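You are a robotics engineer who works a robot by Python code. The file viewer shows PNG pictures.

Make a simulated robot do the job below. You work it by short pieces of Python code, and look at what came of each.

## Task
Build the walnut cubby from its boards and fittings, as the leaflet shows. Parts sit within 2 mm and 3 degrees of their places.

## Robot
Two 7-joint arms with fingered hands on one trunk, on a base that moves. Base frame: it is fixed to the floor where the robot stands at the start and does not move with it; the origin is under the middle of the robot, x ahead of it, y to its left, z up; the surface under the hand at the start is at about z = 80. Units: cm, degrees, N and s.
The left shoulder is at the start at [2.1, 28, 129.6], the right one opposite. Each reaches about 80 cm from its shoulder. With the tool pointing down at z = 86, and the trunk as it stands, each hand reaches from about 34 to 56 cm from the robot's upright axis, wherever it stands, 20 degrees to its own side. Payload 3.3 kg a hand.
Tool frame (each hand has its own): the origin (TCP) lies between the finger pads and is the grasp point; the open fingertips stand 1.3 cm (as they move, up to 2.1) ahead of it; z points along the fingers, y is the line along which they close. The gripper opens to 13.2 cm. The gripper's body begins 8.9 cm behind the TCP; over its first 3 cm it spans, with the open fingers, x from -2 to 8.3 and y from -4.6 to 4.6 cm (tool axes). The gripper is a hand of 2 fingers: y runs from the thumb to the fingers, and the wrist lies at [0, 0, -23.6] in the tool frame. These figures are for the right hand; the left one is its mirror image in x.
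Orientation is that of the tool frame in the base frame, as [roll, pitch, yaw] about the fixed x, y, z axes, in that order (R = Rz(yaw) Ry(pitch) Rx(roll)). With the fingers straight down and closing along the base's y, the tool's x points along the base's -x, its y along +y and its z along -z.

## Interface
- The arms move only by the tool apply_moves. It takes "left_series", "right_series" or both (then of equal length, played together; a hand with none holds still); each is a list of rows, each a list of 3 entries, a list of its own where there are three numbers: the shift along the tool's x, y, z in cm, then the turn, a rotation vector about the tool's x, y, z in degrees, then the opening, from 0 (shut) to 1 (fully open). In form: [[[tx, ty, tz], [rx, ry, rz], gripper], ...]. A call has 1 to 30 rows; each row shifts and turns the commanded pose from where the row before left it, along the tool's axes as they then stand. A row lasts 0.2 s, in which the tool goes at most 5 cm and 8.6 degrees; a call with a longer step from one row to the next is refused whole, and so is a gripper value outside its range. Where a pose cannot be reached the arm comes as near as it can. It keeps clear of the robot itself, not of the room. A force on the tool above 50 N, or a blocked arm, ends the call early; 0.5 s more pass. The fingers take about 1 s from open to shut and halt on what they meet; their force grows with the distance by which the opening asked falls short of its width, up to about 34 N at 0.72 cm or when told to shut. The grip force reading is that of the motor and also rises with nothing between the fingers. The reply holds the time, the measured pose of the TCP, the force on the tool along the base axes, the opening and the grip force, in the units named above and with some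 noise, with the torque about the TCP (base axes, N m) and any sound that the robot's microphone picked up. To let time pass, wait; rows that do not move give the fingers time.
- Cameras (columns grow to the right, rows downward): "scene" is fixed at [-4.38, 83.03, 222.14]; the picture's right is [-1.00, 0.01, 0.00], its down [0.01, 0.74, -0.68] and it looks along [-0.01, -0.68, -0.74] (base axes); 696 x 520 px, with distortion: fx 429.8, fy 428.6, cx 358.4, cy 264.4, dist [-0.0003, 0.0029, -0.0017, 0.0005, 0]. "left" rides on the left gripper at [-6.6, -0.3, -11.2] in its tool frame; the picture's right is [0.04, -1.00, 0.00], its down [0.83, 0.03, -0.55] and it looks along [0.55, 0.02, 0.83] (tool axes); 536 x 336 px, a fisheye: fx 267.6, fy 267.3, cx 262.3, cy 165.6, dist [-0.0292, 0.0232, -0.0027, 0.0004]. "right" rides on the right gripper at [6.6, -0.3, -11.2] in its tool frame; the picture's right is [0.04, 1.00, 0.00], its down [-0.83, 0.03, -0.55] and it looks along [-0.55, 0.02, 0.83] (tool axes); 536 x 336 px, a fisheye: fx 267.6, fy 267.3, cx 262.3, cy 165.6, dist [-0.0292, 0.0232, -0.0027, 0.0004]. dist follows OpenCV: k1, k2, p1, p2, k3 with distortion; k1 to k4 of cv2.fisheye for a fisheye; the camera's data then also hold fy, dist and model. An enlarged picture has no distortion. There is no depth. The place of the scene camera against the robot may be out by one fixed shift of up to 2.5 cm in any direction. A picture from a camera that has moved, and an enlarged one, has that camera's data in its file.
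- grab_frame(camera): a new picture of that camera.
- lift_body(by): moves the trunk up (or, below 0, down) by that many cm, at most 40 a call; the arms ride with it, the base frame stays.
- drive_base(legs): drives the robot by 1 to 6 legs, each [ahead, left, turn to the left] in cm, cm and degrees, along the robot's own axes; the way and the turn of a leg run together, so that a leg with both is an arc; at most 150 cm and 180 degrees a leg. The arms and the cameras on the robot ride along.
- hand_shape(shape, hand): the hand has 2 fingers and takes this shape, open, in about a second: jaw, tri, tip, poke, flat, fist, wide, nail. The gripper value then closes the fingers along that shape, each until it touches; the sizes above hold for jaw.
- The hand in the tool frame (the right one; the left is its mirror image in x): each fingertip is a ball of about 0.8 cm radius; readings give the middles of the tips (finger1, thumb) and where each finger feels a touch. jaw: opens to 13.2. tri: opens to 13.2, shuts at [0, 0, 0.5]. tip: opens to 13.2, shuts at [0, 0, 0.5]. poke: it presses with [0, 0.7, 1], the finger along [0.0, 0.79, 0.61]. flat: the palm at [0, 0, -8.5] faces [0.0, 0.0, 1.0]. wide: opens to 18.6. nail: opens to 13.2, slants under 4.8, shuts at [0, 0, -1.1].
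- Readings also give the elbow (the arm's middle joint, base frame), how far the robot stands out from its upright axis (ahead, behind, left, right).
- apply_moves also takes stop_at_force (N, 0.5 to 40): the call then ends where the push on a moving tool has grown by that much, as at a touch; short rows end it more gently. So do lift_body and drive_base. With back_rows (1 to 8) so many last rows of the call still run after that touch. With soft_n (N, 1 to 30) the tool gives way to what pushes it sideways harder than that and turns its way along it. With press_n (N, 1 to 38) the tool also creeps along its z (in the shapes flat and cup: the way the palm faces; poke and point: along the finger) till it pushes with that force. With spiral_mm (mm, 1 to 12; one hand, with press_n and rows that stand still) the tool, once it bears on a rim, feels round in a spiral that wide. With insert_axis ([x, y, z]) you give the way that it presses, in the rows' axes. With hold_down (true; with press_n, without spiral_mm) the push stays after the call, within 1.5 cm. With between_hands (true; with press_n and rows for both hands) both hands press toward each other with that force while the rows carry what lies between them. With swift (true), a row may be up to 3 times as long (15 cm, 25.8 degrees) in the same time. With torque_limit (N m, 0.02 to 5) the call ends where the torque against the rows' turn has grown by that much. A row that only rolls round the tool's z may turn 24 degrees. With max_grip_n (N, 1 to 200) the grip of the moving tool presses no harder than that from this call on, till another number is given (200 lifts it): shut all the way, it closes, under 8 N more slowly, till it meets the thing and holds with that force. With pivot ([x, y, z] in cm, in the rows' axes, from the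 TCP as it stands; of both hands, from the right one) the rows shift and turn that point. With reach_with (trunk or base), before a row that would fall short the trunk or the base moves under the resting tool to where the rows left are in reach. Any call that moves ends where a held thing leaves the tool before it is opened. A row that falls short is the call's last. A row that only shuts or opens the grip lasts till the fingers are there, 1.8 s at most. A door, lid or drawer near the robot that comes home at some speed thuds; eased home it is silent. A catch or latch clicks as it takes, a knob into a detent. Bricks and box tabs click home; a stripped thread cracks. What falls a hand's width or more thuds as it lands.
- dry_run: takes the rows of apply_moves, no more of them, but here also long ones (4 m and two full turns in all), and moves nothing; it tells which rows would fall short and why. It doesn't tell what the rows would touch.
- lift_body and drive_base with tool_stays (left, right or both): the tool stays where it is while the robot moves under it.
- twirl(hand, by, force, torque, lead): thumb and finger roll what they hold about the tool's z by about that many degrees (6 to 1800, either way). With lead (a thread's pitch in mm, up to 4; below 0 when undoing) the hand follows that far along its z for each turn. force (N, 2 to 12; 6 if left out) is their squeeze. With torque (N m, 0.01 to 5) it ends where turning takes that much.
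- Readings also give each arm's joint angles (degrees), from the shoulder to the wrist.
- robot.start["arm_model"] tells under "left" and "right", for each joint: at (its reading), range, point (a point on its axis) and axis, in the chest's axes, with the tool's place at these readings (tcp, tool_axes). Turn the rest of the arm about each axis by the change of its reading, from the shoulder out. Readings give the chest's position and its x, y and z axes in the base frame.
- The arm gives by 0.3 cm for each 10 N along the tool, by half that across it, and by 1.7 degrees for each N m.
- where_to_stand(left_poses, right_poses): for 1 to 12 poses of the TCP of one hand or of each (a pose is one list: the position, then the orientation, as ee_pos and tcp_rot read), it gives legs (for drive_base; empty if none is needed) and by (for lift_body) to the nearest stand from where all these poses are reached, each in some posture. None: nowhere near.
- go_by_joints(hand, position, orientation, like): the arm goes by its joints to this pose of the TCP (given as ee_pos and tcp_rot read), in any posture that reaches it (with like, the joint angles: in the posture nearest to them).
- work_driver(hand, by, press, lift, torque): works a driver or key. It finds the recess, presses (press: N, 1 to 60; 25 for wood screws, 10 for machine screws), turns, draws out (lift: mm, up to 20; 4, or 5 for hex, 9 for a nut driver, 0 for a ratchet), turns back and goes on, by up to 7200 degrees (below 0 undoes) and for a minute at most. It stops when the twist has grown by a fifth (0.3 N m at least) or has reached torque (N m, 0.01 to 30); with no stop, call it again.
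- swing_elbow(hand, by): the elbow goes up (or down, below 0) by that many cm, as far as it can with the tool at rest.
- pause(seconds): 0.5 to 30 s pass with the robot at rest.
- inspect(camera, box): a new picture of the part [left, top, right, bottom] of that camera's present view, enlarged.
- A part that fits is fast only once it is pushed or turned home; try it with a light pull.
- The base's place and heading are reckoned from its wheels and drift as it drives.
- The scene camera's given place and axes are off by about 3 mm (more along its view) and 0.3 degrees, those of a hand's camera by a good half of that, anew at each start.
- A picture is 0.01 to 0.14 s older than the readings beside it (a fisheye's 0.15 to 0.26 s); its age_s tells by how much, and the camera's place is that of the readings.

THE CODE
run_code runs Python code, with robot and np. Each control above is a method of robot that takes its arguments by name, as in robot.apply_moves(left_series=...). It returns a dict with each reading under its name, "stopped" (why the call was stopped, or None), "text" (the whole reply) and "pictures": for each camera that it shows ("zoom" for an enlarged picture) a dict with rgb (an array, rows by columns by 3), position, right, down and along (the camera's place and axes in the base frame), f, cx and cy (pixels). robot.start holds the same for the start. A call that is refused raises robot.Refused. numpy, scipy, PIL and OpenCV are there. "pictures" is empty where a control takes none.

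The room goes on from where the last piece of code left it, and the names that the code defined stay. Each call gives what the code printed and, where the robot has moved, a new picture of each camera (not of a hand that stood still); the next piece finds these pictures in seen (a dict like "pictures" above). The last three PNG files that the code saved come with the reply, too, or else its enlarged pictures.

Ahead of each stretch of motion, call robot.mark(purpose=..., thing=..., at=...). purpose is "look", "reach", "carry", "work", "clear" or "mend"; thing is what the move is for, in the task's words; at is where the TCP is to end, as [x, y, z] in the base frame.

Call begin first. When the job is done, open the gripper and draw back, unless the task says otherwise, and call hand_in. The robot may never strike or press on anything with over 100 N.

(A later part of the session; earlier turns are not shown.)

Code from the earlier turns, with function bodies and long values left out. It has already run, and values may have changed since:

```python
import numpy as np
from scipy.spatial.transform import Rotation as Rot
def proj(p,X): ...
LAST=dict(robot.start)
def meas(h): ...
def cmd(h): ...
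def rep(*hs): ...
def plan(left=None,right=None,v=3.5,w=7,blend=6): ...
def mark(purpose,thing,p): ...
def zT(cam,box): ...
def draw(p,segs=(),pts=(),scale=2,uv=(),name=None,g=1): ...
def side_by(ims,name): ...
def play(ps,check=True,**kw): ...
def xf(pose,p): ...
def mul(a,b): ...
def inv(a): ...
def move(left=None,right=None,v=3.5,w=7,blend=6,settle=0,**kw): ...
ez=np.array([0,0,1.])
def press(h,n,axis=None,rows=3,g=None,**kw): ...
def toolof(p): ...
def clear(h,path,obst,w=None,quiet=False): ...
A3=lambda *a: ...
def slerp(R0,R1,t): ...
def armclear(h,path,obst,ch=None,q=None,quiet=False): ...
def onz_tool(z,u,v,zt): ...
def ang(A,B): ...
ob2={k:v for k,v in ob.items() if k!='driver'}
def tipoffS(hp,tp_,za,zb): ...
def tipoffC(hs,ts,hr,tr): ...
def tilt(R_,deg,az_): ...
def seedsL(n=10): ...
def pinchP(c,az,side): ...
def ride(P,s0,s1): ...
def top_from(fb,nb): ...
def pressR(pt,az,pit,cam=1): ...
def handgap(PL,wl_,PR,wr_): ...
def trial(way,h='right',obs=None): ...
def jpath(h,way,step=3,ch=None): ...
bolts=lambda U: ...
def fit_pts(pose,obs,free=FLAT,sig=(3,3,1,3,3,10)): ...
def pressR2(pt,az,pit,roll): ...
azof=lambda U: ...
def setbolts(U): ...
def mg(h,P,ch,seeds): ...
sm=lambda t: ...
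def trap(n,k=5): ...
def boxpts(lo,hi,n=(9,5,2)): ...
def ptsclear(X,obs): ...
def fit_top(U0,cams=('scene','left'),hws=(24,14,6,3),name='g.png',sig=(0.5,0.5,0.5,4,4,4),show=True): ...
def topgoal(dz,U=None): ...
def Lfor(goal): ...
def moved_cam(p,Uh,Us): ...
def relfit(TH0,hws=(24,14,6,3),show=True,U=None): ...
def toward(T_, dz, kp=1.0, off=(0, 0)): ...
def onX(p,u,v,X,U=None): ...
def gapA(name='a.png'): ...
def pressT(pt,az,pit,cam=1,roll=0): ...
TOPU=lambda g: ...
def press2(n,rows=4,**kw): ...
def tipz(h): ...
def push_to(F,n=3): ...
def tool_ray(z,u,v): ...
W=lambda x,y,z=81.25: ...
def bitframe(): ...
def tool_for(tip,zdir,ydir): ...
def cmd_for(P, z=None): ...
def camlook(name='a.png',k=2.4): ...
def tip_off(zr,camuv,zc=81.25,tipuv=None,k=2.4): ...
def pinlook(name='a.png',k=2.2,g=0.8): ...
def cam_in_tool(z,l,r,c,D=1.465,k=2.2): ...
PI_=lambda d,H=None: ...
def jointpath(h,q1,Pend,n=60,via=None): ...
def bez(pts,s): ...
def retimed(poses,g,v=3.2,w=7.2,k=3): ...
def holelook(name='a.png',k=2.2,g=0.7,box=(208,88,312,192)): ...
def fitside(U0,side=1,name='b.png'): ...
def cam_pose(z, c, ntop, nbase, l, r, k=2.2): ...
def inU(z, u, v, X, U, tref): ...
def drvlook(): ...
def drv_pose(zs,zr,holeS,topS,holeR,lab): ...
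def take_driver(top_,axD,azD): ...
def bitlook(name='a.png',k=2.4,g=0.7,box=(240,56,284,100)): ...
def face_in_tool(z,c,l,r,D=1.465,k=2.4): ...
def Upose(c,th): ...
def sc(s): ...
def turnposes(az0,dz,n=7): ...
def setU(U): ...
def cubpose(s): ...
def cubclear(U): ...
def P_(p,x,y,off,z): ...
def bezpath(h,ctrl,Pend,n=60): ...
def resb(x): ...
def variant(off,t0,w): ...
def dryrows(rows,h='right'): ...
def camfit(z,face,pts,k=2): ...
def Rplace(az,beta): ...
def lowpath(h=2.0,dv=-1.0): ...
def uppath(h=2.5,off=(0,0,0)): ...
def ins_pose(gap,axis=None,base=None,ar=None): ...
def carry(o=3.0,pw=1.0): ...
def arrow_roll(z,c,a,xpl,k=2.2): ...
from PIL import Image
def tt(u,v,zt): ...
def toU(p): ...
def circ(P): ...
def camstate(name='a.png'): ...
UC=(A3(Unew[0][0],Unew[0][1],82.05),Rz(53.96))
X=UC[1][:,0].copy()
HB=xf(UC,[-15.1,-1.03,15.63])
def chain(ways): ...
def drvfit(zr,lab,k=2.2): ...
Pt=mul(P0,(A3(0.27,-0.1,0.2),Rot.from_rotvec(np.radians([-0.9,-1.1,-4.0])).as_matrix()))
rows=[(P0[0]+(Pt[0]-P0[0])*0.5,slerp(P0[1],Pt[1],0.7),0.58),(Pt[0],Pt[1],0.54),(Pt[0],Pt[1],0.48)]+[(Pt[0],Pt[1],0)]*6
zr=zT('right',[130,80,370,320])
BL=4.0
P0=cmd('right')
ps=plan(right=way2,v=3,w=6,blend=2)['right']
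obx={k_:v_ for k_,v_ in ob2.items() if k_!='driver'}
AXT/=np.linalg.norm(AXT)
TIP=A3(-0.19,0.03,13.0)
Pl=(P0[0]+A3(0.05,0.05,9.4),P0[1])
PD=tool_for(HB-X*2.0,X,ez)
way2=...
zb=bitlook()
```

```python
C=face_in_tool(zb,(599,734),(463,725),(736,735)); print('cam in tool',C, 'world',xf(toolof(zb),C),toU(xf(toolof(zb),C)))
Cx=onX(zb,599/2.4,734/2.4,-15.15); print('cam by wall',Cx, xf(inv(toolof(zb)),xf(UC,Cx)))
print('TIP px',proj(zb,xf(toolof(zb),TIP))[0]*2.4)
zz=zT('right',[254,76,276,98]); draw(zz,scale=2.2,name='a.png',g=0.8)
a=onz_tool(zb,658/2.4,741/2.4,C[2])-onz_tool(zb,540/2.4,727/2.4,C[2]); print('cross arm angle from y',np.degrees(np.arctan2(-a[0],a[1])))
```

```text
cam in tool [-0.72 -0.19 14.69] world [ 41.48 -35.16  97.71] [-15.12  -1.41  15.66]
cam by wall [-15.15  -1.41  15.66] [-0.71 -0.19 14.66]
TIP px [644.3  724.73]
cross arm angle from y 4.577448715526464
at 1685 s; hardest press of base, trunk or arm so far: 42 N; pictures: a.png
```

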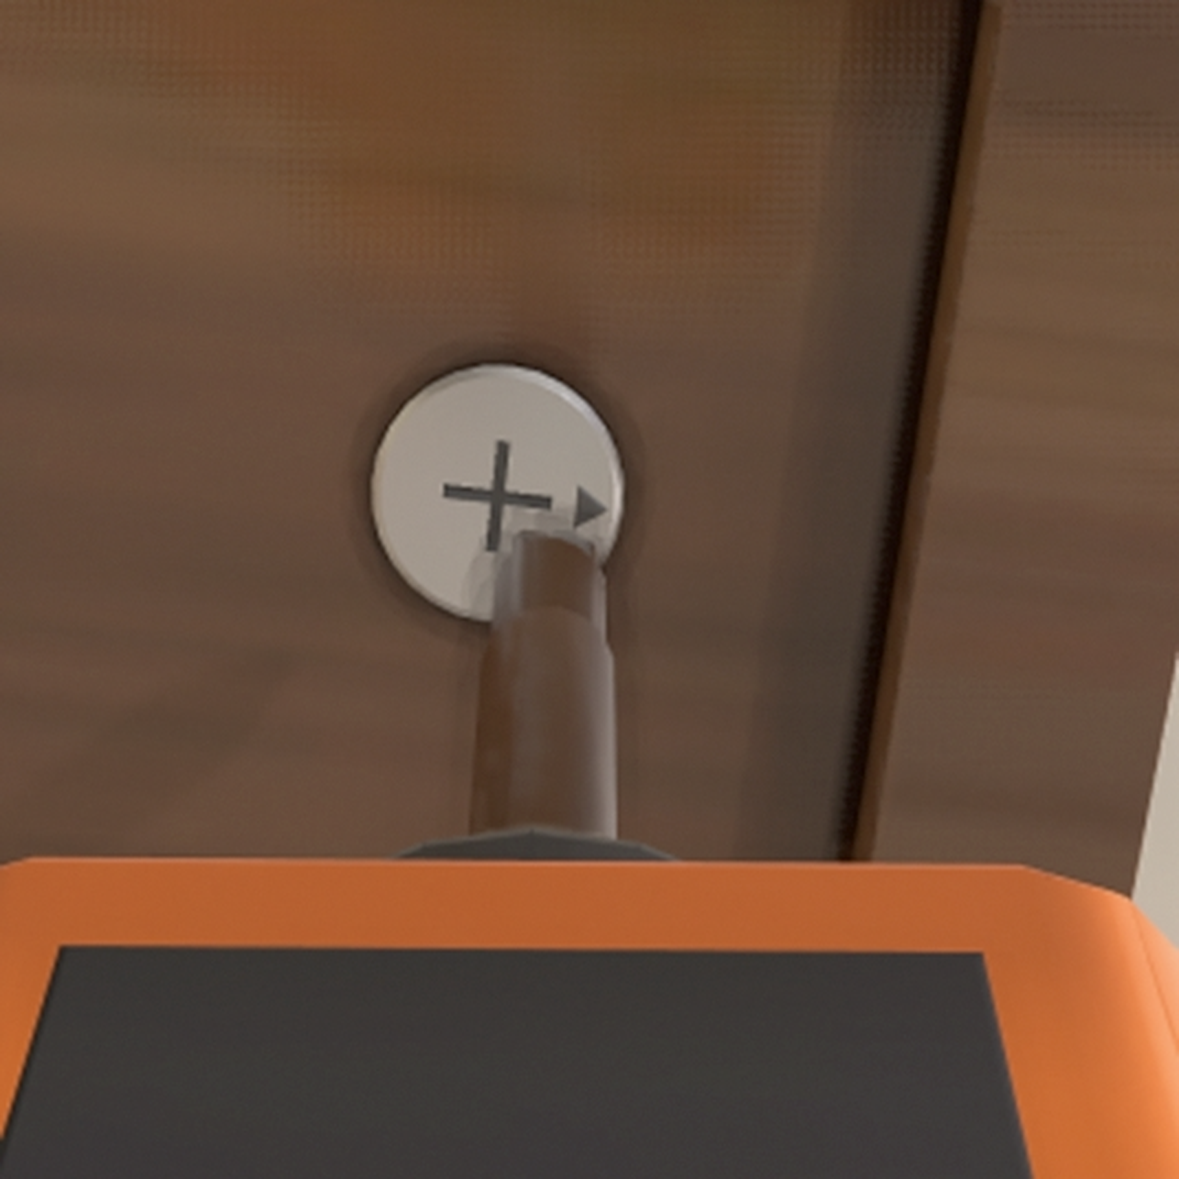

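```python
def avgzoom(box,n=4):
    zs_=[zT('right',box) for i in range(n)]; z_=dict(zs_[0]); z_['rgb']=np.mean([x['rgb'] for x in zs_],0); return z_
zz=avgzoom([256,79,268,91])
a=zz['rgb']; lo,hi=np.percentile(a,1),np.percentile(a,99); a=np.clip((a-lo)/(hi-lo),0,1)**0.7
Image.fromarray((a*255).astype(np.uint8)).resize((1072,1072),Image.LANCZOS).save('a.png')
import glob,os
print(sorted(glob.glob('*.png'),key=os.path.getmtime)[-5:]); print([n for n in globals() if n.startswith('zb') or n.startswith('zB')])
```

```text
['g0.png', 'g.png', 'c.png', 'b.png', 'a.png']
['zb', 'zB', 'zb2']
at 1685 s; hardest press of base, trunk or arm so far: 42 N; pictures: a.png
```

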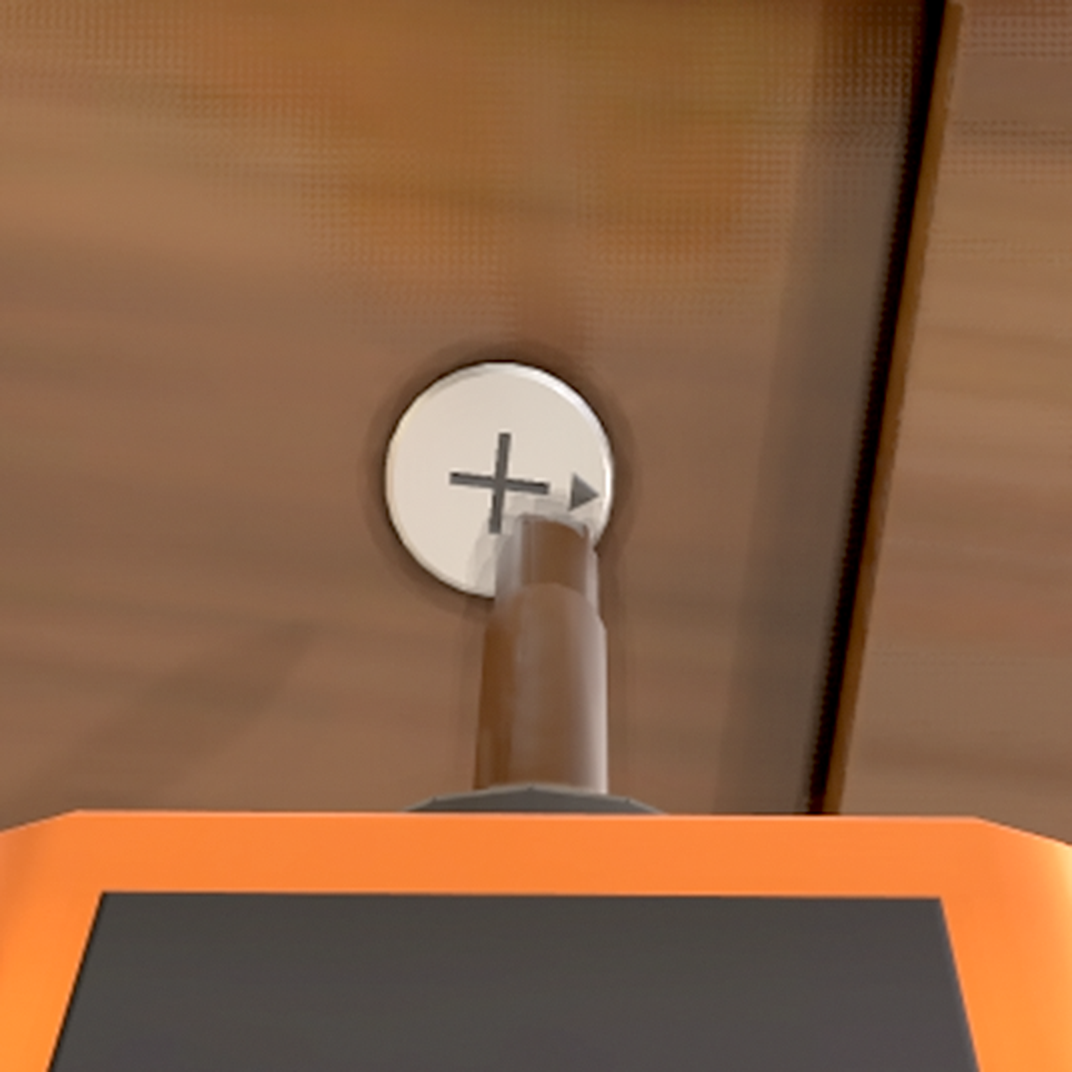

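```python
def enh(rgb,box,size=700,g=0.8):
    x0,y0,x1,y1=box; a=np.array(rgb,float)[y0:y1,x0:x1]; lo,hi=np.percentile(a,1),np.percentile(a,99); a=np.clip((a-lo)/(hi-lo),0,1)**g
    return Image.fromarray((a*255).astype(np.uint8)).resize((size,int(size*(y1-y0)/(x1-x0))),Image.BICUBIC)
ims=[enh(zz['rgb'],(225,225,325,345))]
for n_ in('zB','zb2'):
    v=globals()[n_]
    if isinstance(v,dict) and 'rgb' in v: print(n_,v['rgb'].shape); ims.append(Image.fromarray(v['rgb']).resize((600,600)))
side_by(ims,'a.png')
```

```text
zB (536, 536, 3)
zb2 (536, 536, 3)
at 1685 s; hardest press of base, trunk or arm so far: 42 N; pictures: a.png
```

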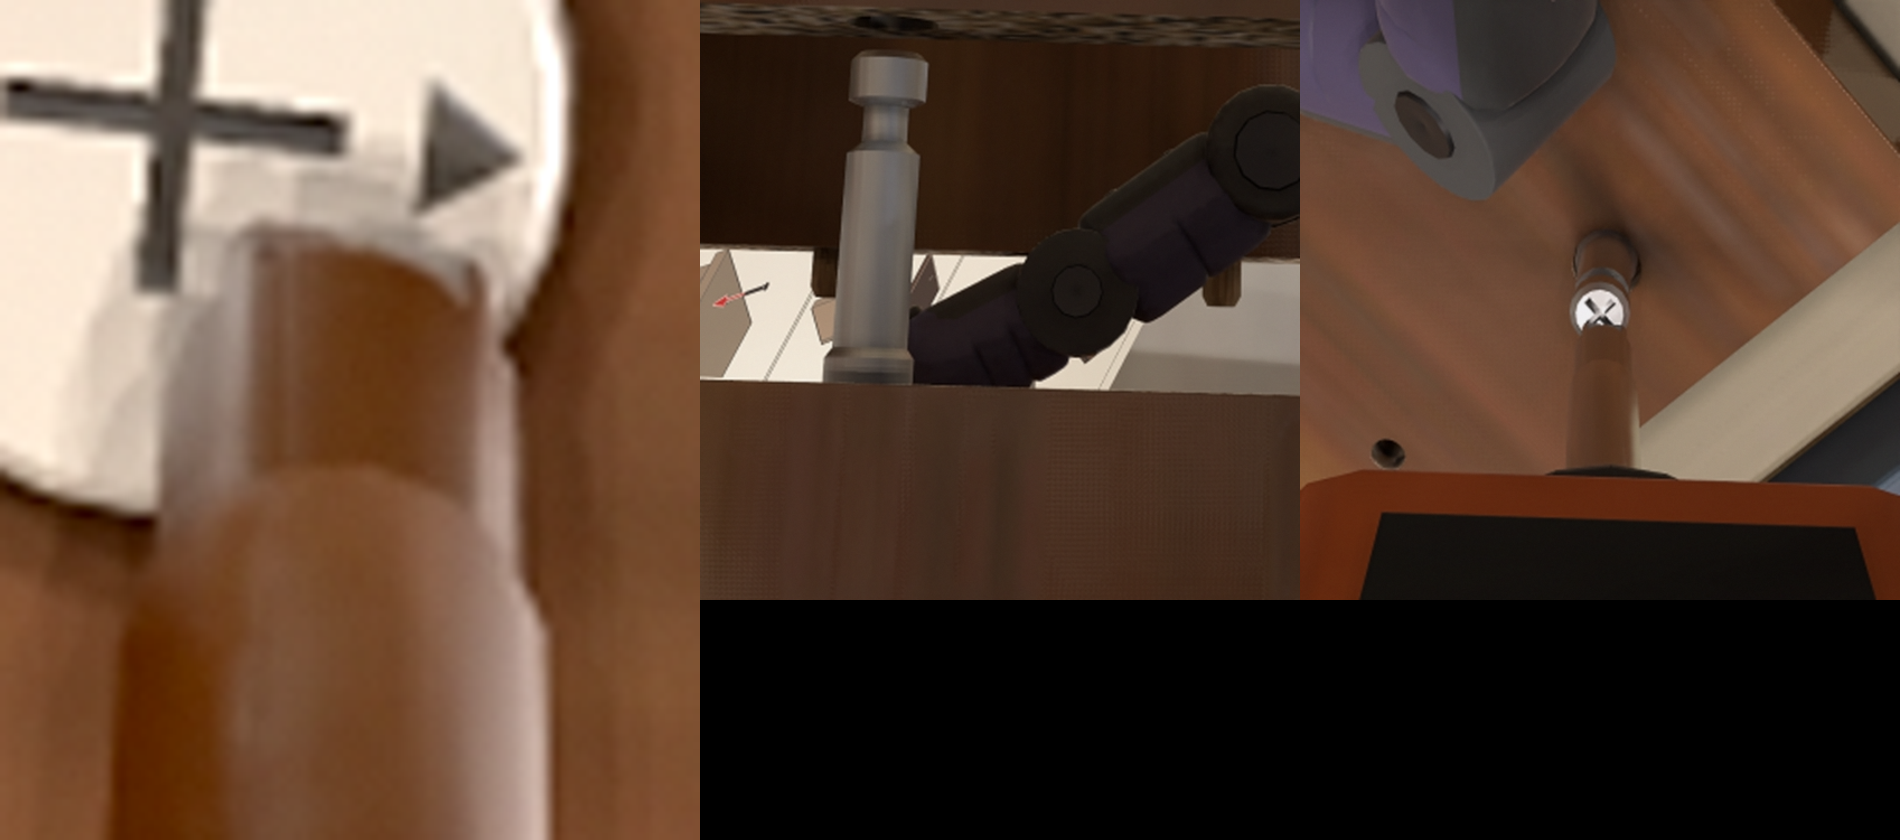

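```python
cands=[]
for n_,v in list(globals().items()):
    if isinstance(v,dict) and 'rgb' in v and hasattr(v['rgb'],'shape') and v['rgb'].shape[:2]==(536,536):
        a=np.array(v['rgb'],float); org=((a[...,0]>1.9*a[...,1])&(a[...,0]>90)&(a[...,2]<0.4*a[...,0]))[470:].mean()
        if org>0.1: cands.append(n_); print(n_,round(v['f']),round(org,2))
ims=[Image.fromarray((255*(np.array(globals()[n_]['rgb'],float)/255)**0.7).astype(np.uint8)).resize((400,400)) for n_ in cands[:20]]
W=Image.new('RGB',(2000,400*((len(ims)+4)//5)))
for i,im in enumerate(ims): W.paste(im,(400*(i%5),400*(i//5)))
W.save('a.png')
```

```text
v 2000 0.11
z4 2000 0.48
zr2 479 0.23
z5 1978 0.16
zq2 1978 0.21
z8 782 0.17
zr1 1412 0.21
zb 2000 0.63
zz 2000 0.16
zr_ 2000 0.24
zb2 2000 0.11
Traceback (most recent call last):
  File "code730", line 6, in <module>
    ims=[Image.fromarray((255*(np.array(globals()[n_]['rgb'],float)/255)**0.7).astype(np.uint8)).resize((400,400)) for n_ in cands[:20]]
                                        ~~~~~~~~~~~~~^^^^^^^
TypeError: 'function' object is not subscriptable
at 1685 s; hardest press of base, trunk or arm so far: 42 N; pictures: none, as the robot has not moved
```

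```python
cands=['z4','z5','zq2','zr1','zb','zr_']
ims=[Image.fromarray((255*(np.array(globals()[n_]['rgb'],float)/255)**0.7).astype(np.uint8)).resize((660,660)) for n_ in cands]
W=Image.new('RGB',(1980,1320))
for i,im in enumerate(ims): W.paste(im,(660*(i%3),660*(i//3)))
W.save('a.png')
```

```text
at 1685 s; hardest press of base, trunk or arm so far: 42 N; pictures: a.png
```

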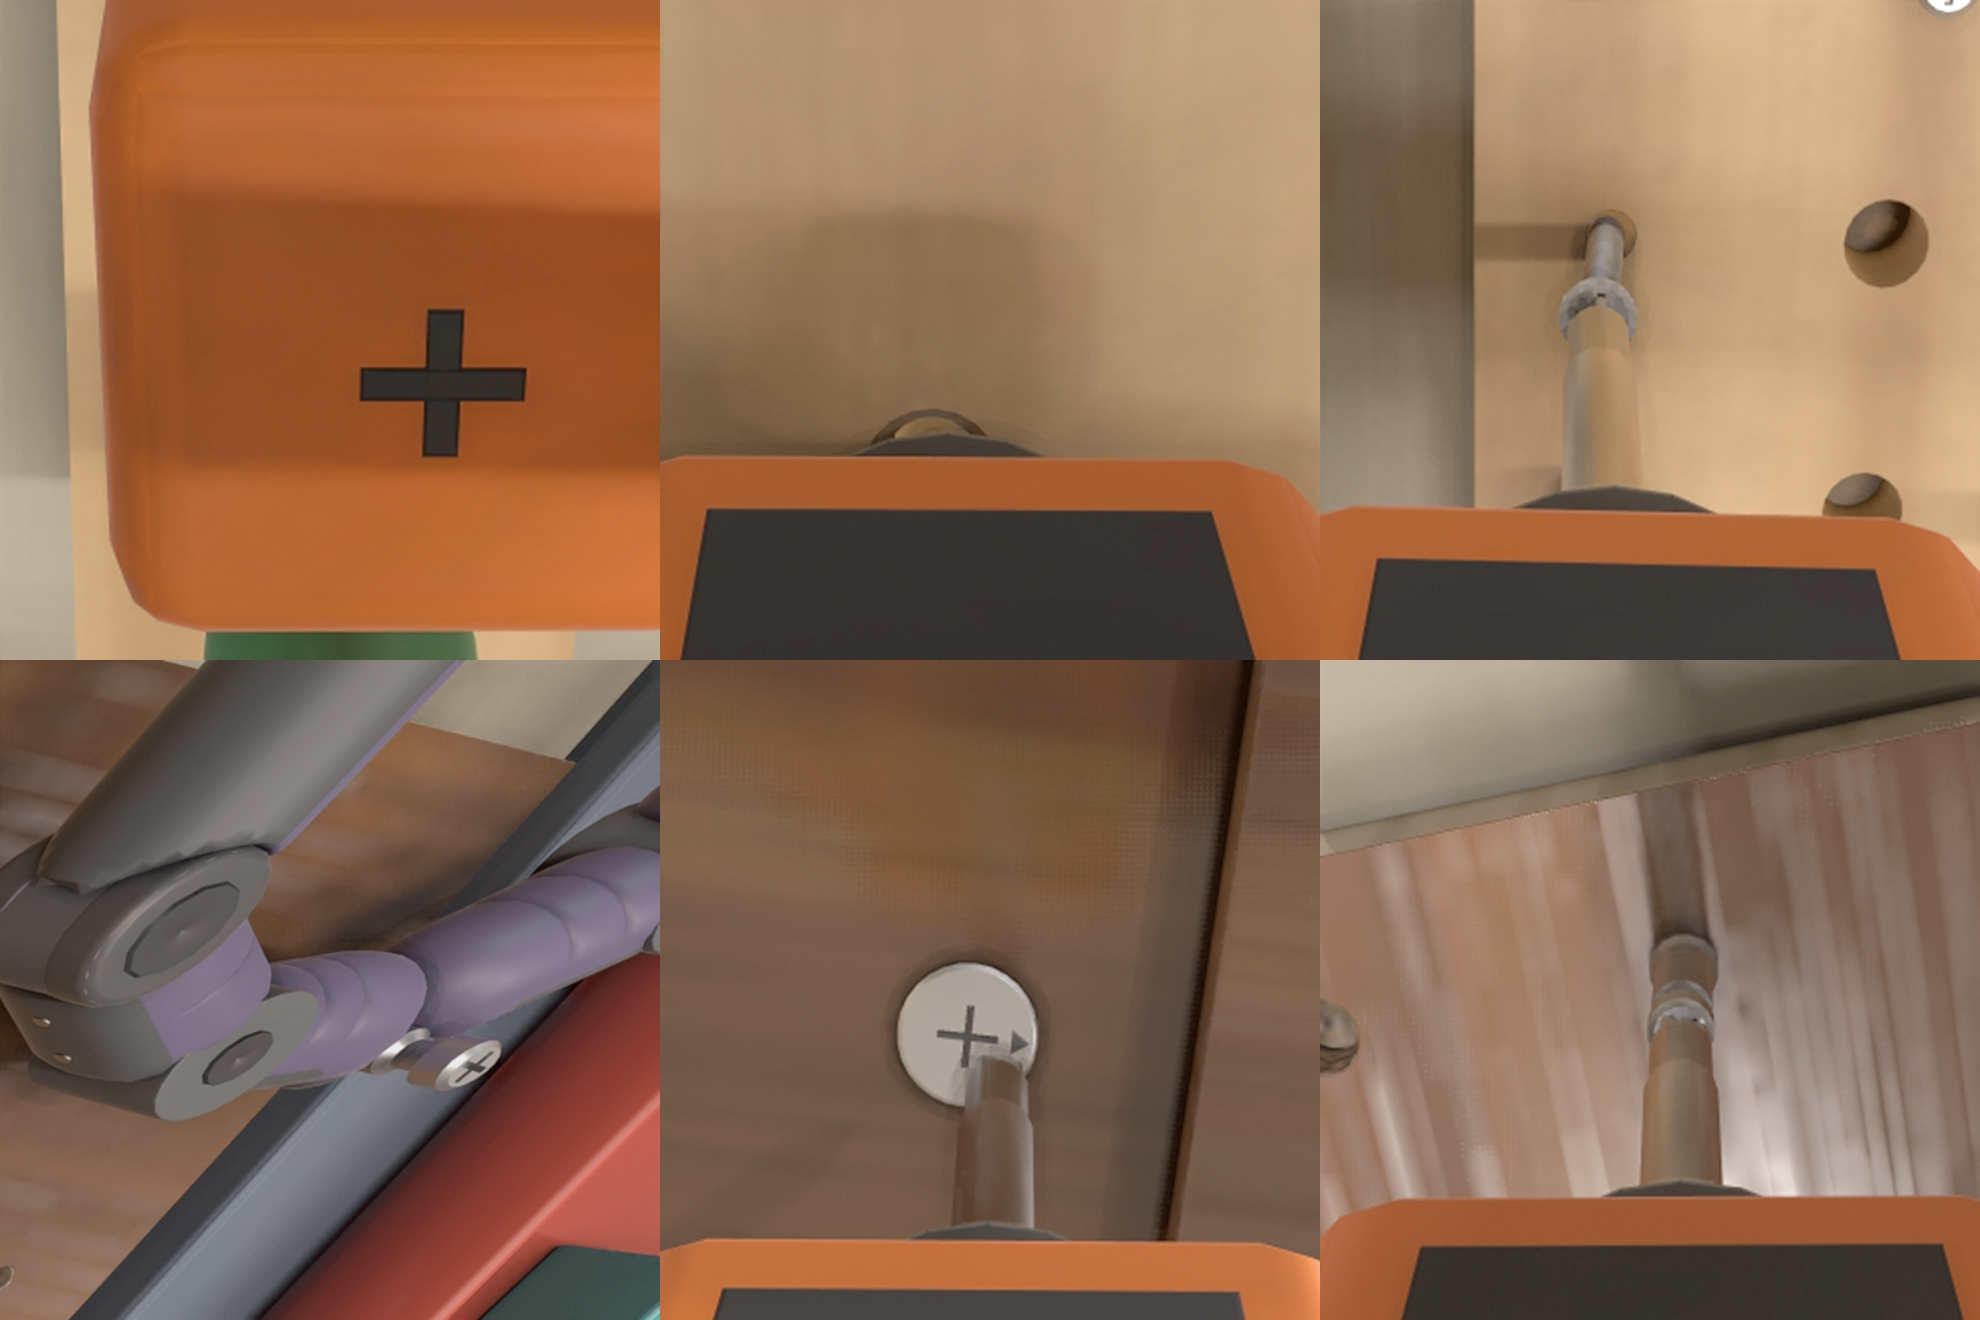

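```python
zb=bitlook('b.png')
TIP=onz_tool(zb,659/2.4,792/2.4,13.0); print('TIP',TIP)
zr=zT('right',[130,80,370,320])
AXT=A3(-0.03,0.008,1); AXT/=np.linalg.norm(AXT)
HB=xf(toolof(zb),C); lagv=meas('right')[0]-cmd('right')[0]
P0=cmd('right'); PD=tool_for(HB-X*0.6,X,ez); pt=PD[0]-lagv; print(P0[1].T@(pt-P0[0]),ang(P0[1],PD[1]))
mark('work','cam for side B',pt)
rows=[(P0[0]+(pt-P0[0])*s,slerp(P0[1],PD[1],s),0) for s in(0.4,0.8,1,1,1,1)]
r=play({'right':rows}); rep('right')
zb=bitlook()
```

```text
TIP [-0.52  0.12 13.  ]
[-0.39 -0.05  1.31] 0.597799185348162
>> hardest press of base, trunk or arm so far: 42 N
R p [ 33.28 -46.06  97.81] z [0.567, 0.823, -0.012] y [-0.049, 0.049, 0.998] | lag [-0.21  0.18  0.12] [-0.1  0.1 -0.2] | F [-0.5 -0.5 -2.8] M [ 0.07 -0.05 -0.03] open 3.72 grip 34.1 q [-19  68 -78  89  73  49  55]
t 1686.2 stand [  9.68 -17.07   8.98 133.31] stopped None
at 1686 s; hardest press of base, trunk or arm so far: 42 N; pictures: scene, right, b.png, a.png
```

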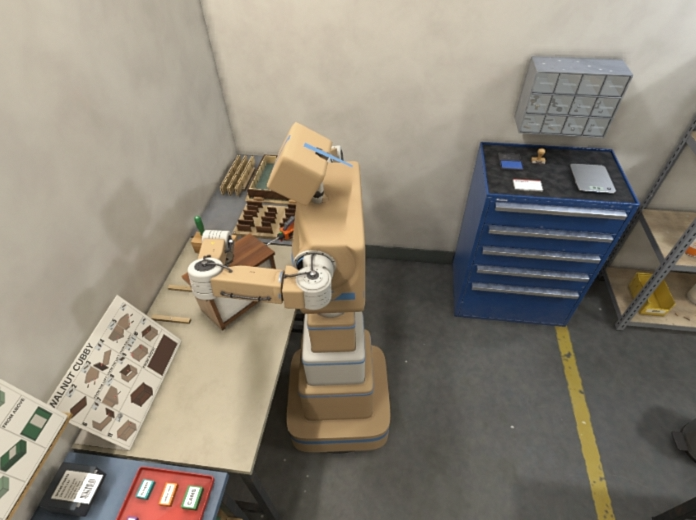

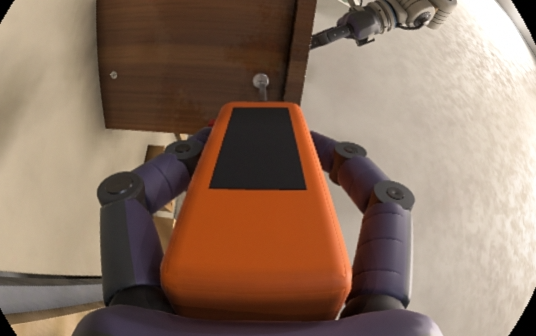

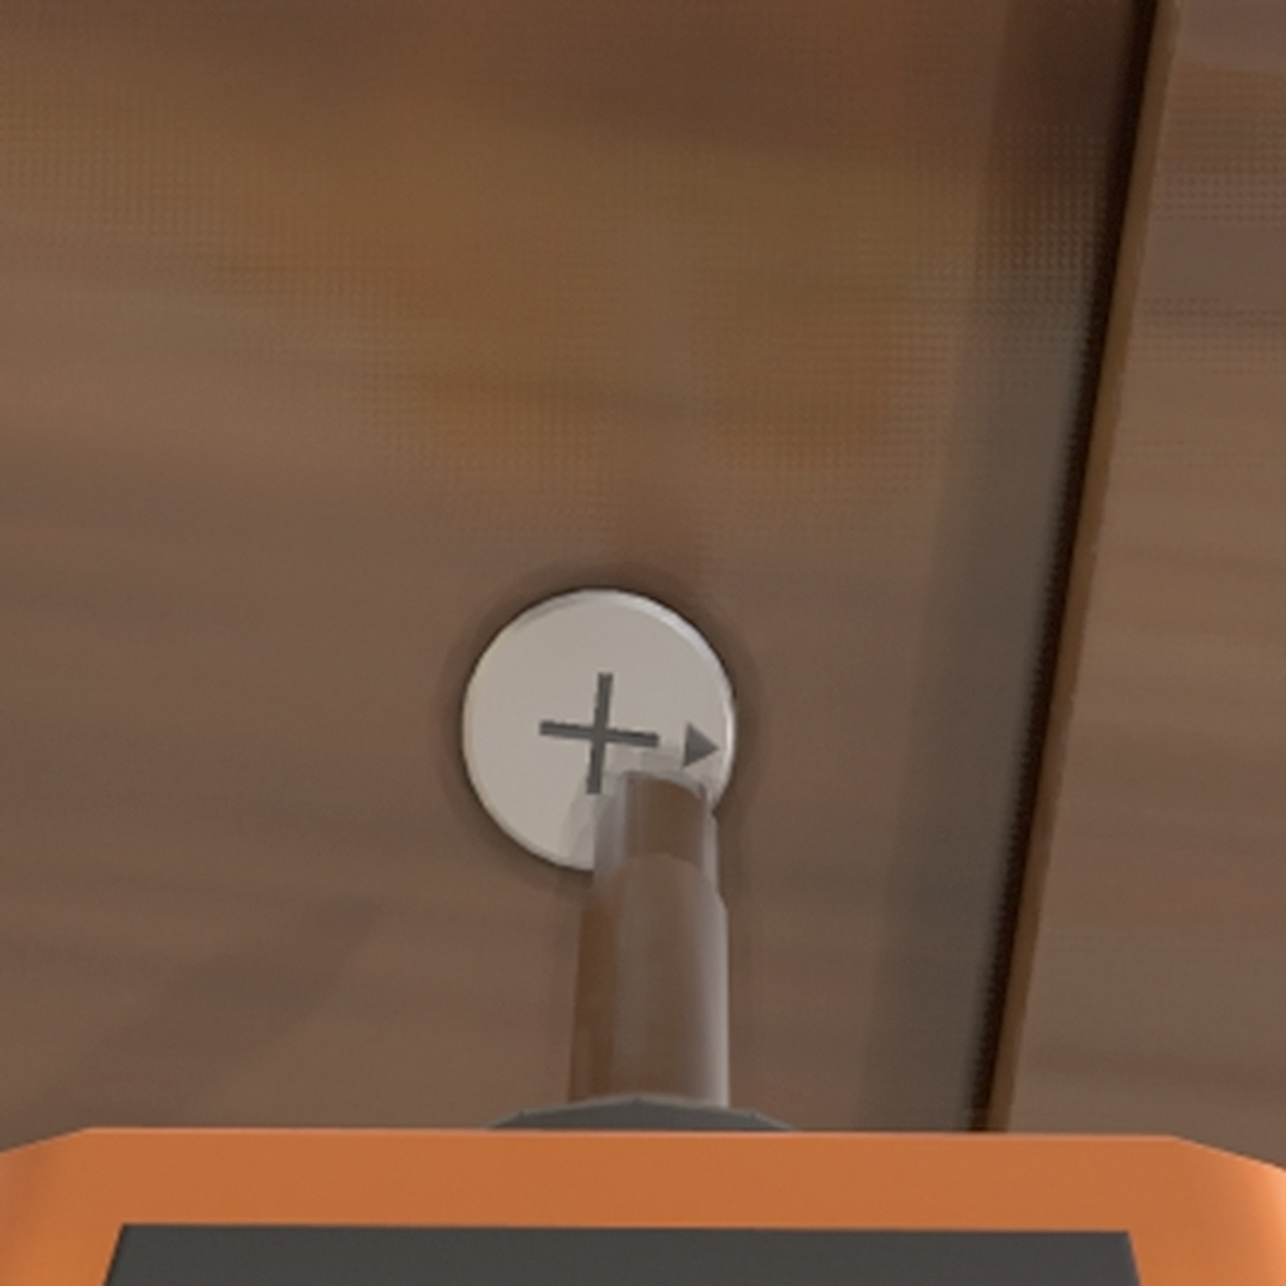

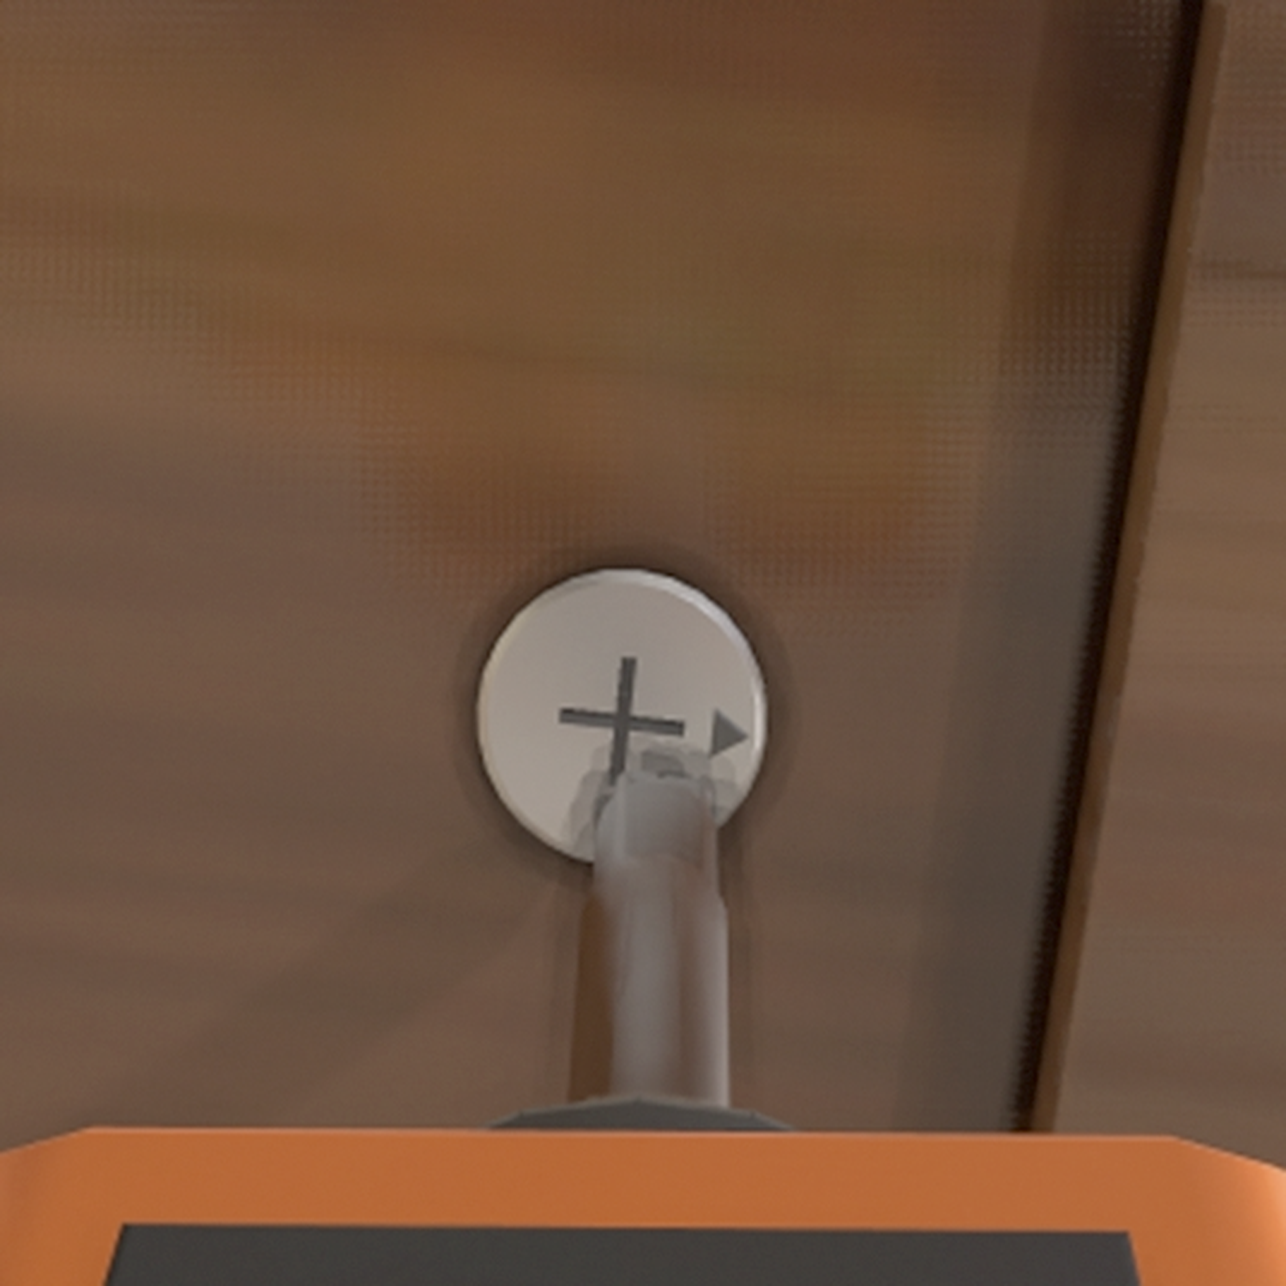

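```python
C=face_in_tool(zb,(622,721),(478,712),(767,722)); print('cam in tool',C,'by wall',xf(inv(toolof(zb)),xf(UC,onX(zb,622/2.4,721/2.4,-15.15))))
zc=13.45; C=onz_tool(zb,622/2.4,721/2.4,zc); off=C-(TIP+AXT*(zc-13.0)); print(off)
P0=cmd('right'); pt=xf(P0,A3(off[0],off[1],0.1))
r=play({'right':[(pt,P0[1],0)]*4},check=False); rep('right')
zb=bitlook()
```

```text
cam in tool [-0.25 -0.08 13.28] by wall [-0.29 -0.08 13.4 ]
[ 0.23 -0.2   0.  ]
>> hardest press of base, trunk or arm so far: 42 N
R p [ 33.15 -45.76  97.62] z [0.567, 0.823, -0.012] y [-0.049, 0.049, 0.998] | lag [-0.21  0.27  0.15] [-0.1  0.1 -0.2] | F [ 0.1 -0.3 -3. ] M [ 0.04 -0.05 -0.01] open 3.72 grip 34.6 q [-18  68 -78  89  73  49  54]
t 1687.2 stand [  9.68 -17.07   8.98 133.31] stopped None
at 1687 s; hardest press of base, trunk or arm so far: 42 N; pictures: scene, right, a.png
```

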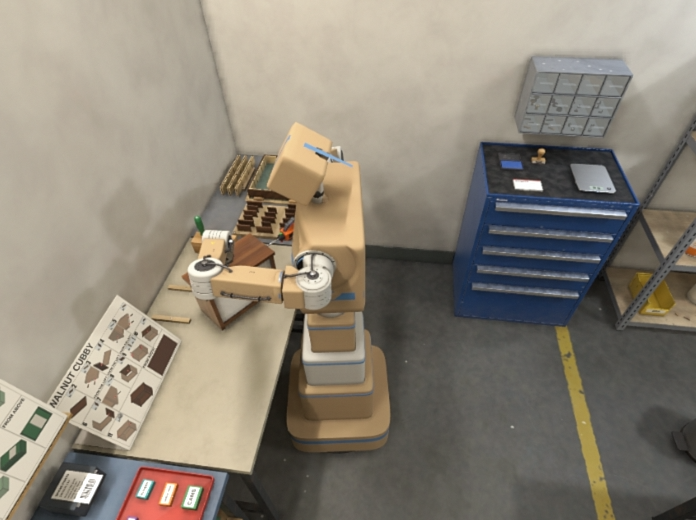

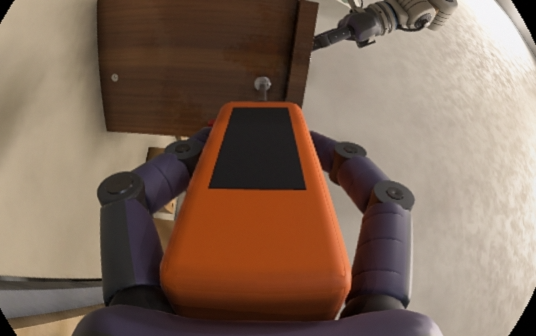

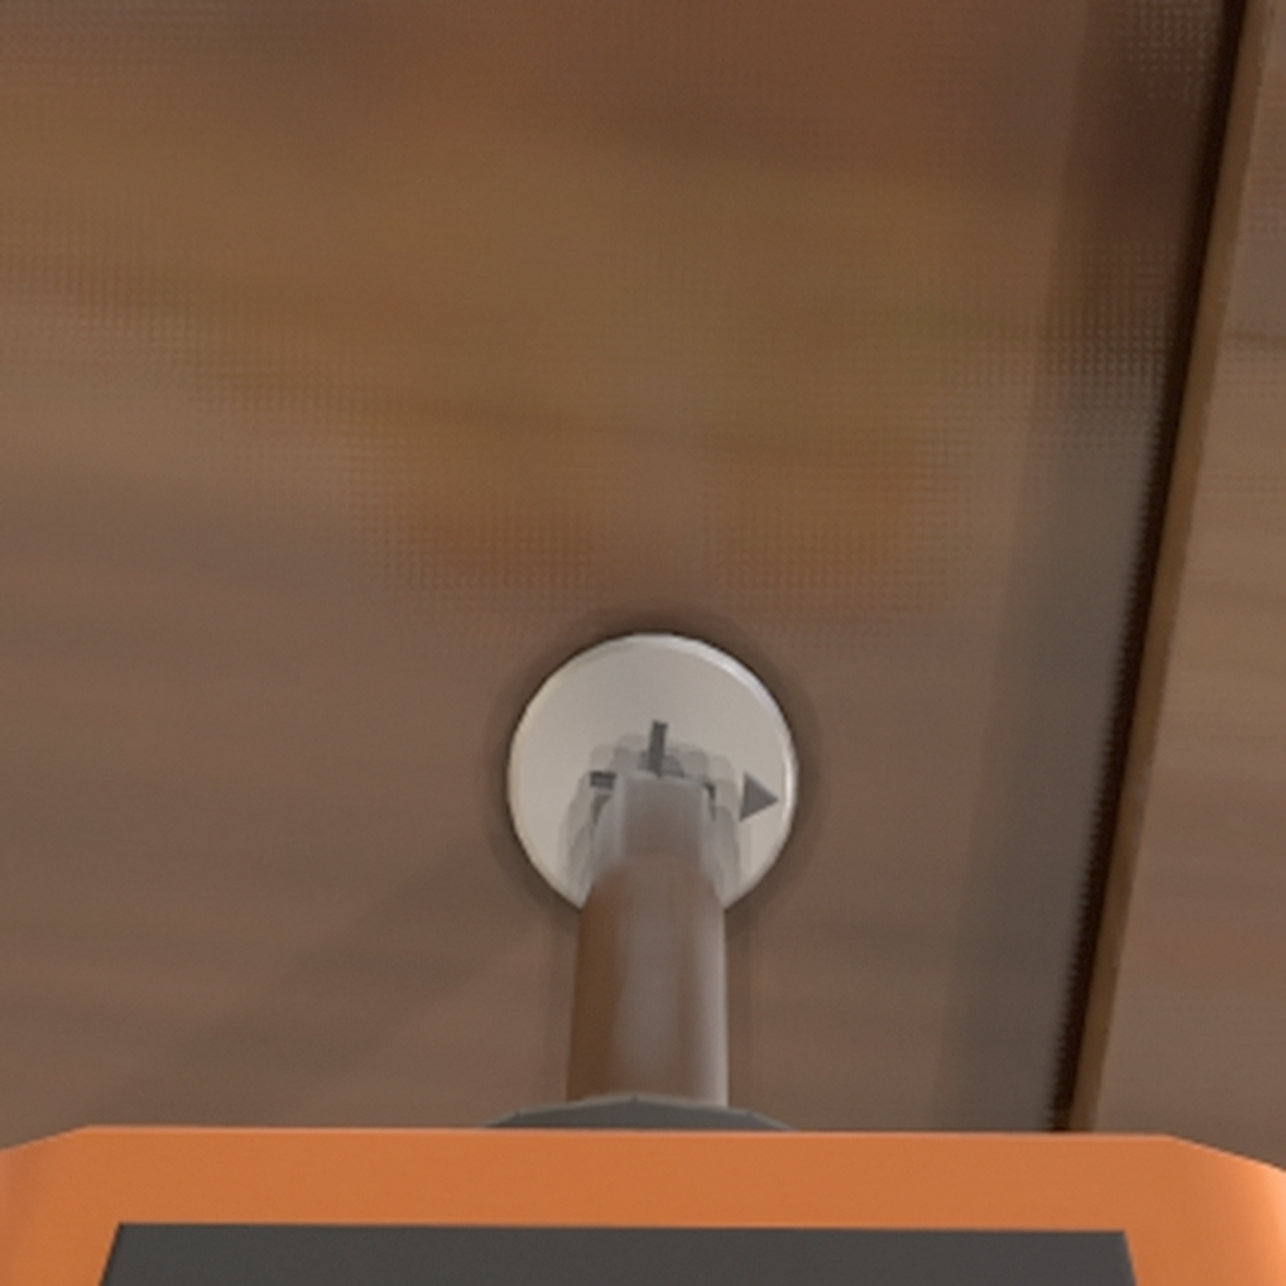

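```python
P0=cmd('right')
r=move(right=[(P0[0]+X*0.8,P0[1])],v=0.2,stop_at_force=3); rep('right')
r=press('right',6,axis=X,rows=3); rep('right')
zb=bitlook(); print(toU(xf(meas('right'),TIP)))
```

```text
>> hardest press of base, trunk or arm so far: 42 N
>> stopped in row 6 (right hand): the force on the tool changed by as much as was asked; the commanded pose now lies on the row's line, as far along as the tool got
R p [ 33.43 -45.41  97.51] z [0.567, 0.823, -0.012] y [-0.048, 0.048, 0.998] | lag [0. 0. 0.] [0. 0. 0.] | F [-0.5 -1.2 -4.4] M [ 0.04 -0.01 -0.05] open 3.72 grip 33.4 q [-18  68 -78  90  72  48  53]
t 1688.9 stand [  9.68 -17.07   8.98 133.31] stopped stopped in row 6 (right hand): the force on the tool changed by as much as was asked; the commanded pose now lies on the row's line, as far along as the tool got
>> hardest press of base, trunk or arm so far: 42 N
pressed [-0.    0.03  0.01] mean [-2.54, -3.12, -3.52]
R p [ 33.42 -45.38  97.52] z [0.569, 0.822, -0.012] y [-0.049, 0.049, 0.998] | lag [0. 0. 0.] [0. 0. 0.] | F [-4.  -4.1 -3.4] M [ 0.02  0.   -0.03] open 3.72 grip 33.9 q [-18  68 -79  90  71  48  53]
t 1689.6 stand [  9.67 -17.07   8.98 133.22] stopped None
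[-15.12  -1.11  15.46]
at 1690 s; hardest press of base, trunk or arm so far: 42 N; pictures: scene, right, a.png
```

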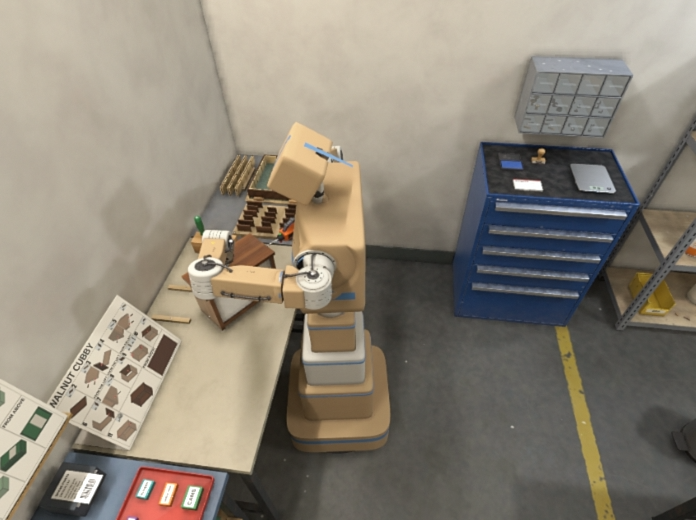

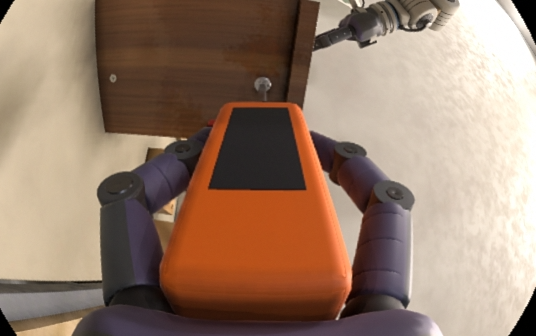

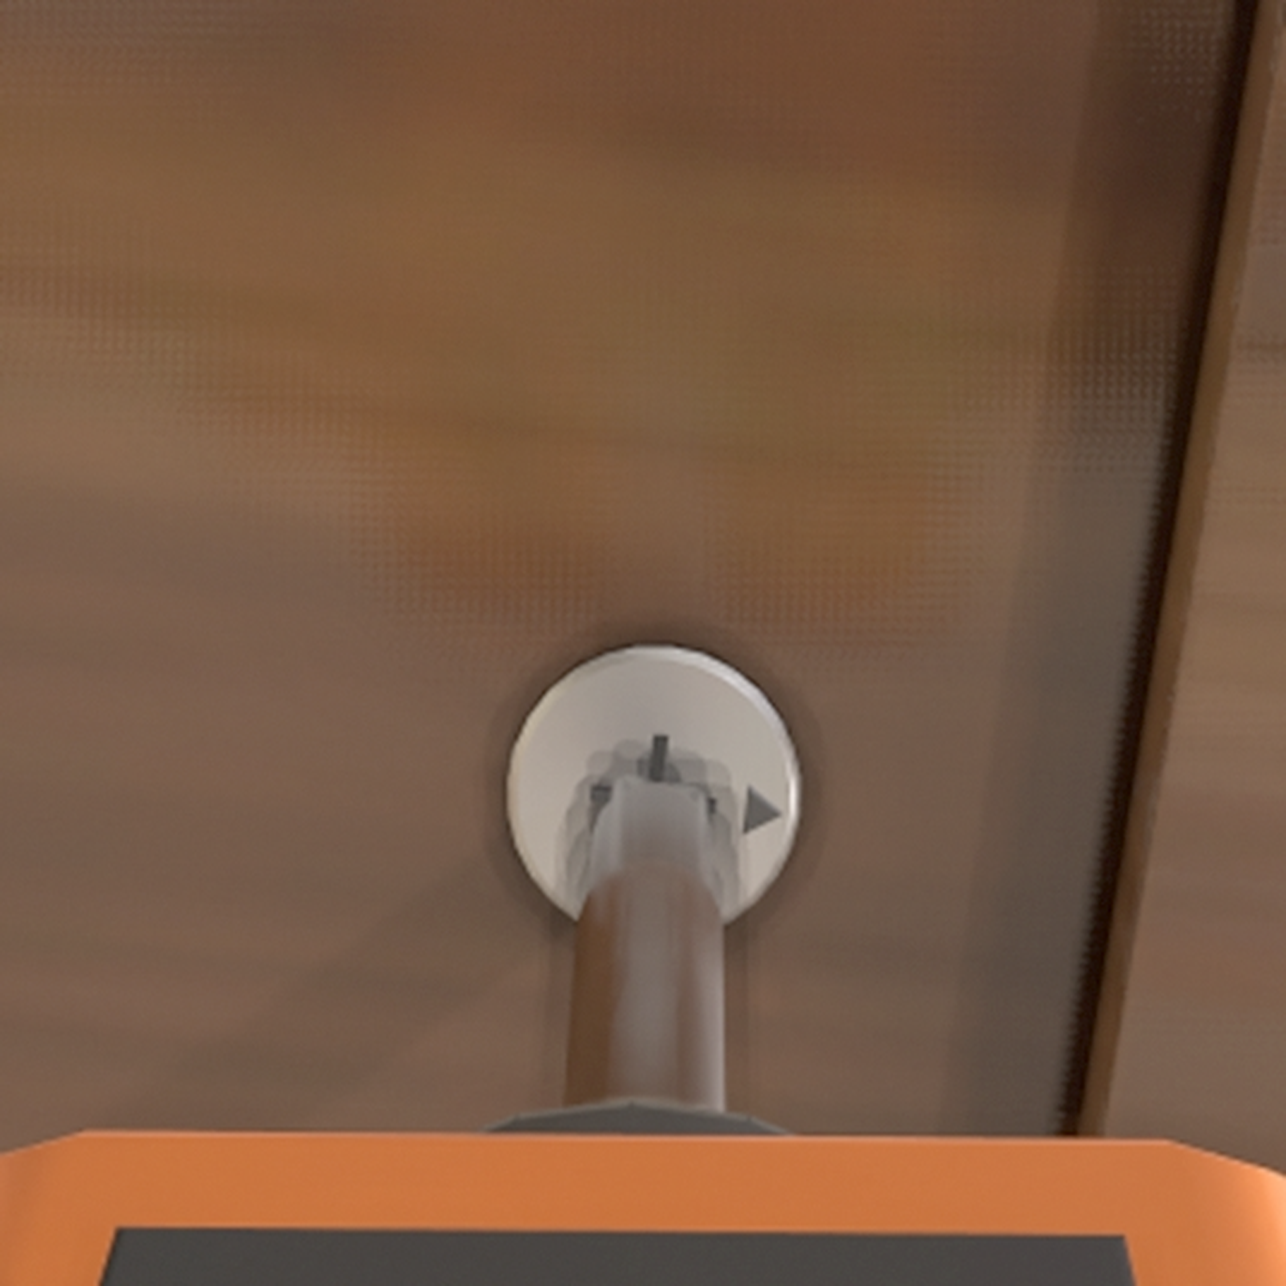

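```python
r=press('right',12,axis=X,rows=8); rep()
print([l for l in r['text'].split('\n') if 'sound' in l or 'heard' in l or 'click' in l])
zb=bitlook(); print(toU(xf(meas('right'),TIP)))
```

```text
>> hardest press of base, trunk or arm so far: 42 N
pressed [0.14 0.19 0.  ] mean [-6.04, -6.71, -3.11]
L p [ 51.71 -18.43 103.06] z [0.399, -0.356, -0.845] y [-0.679, -0.734, -0.012] | lag [ 0.09 -0.12  0.01] [ 0.1 -0.2  0. ] | F [ 0.9  3.8 21.7] M [ 0.09 -0.17  0.01] open 0.26 grip 0.1 q [  93   -2 -103   91  -52  -19   37]
R p [ 33.56 -45.19  97.52] z [0.569, 0.822, -0.012] y [-0.052, 0.051, 0.997] | lag [0. 0. 0.] [0. 0. 0.] | F [ -6.3 -10.9  -3.5] M [-0.06 -0.2  -0.13] open 3.76 grip 34.0 q [-17  68 -79  91  70  48  51]
t 1691.4 stand [  9.67 -17.07   8.98 133.22] stopped None
[]
[-14.88  -1.11  15.47]
at 1692 s; hardest press of base, trunk or arm so far: 42 N; pictures: scene, a.png
```

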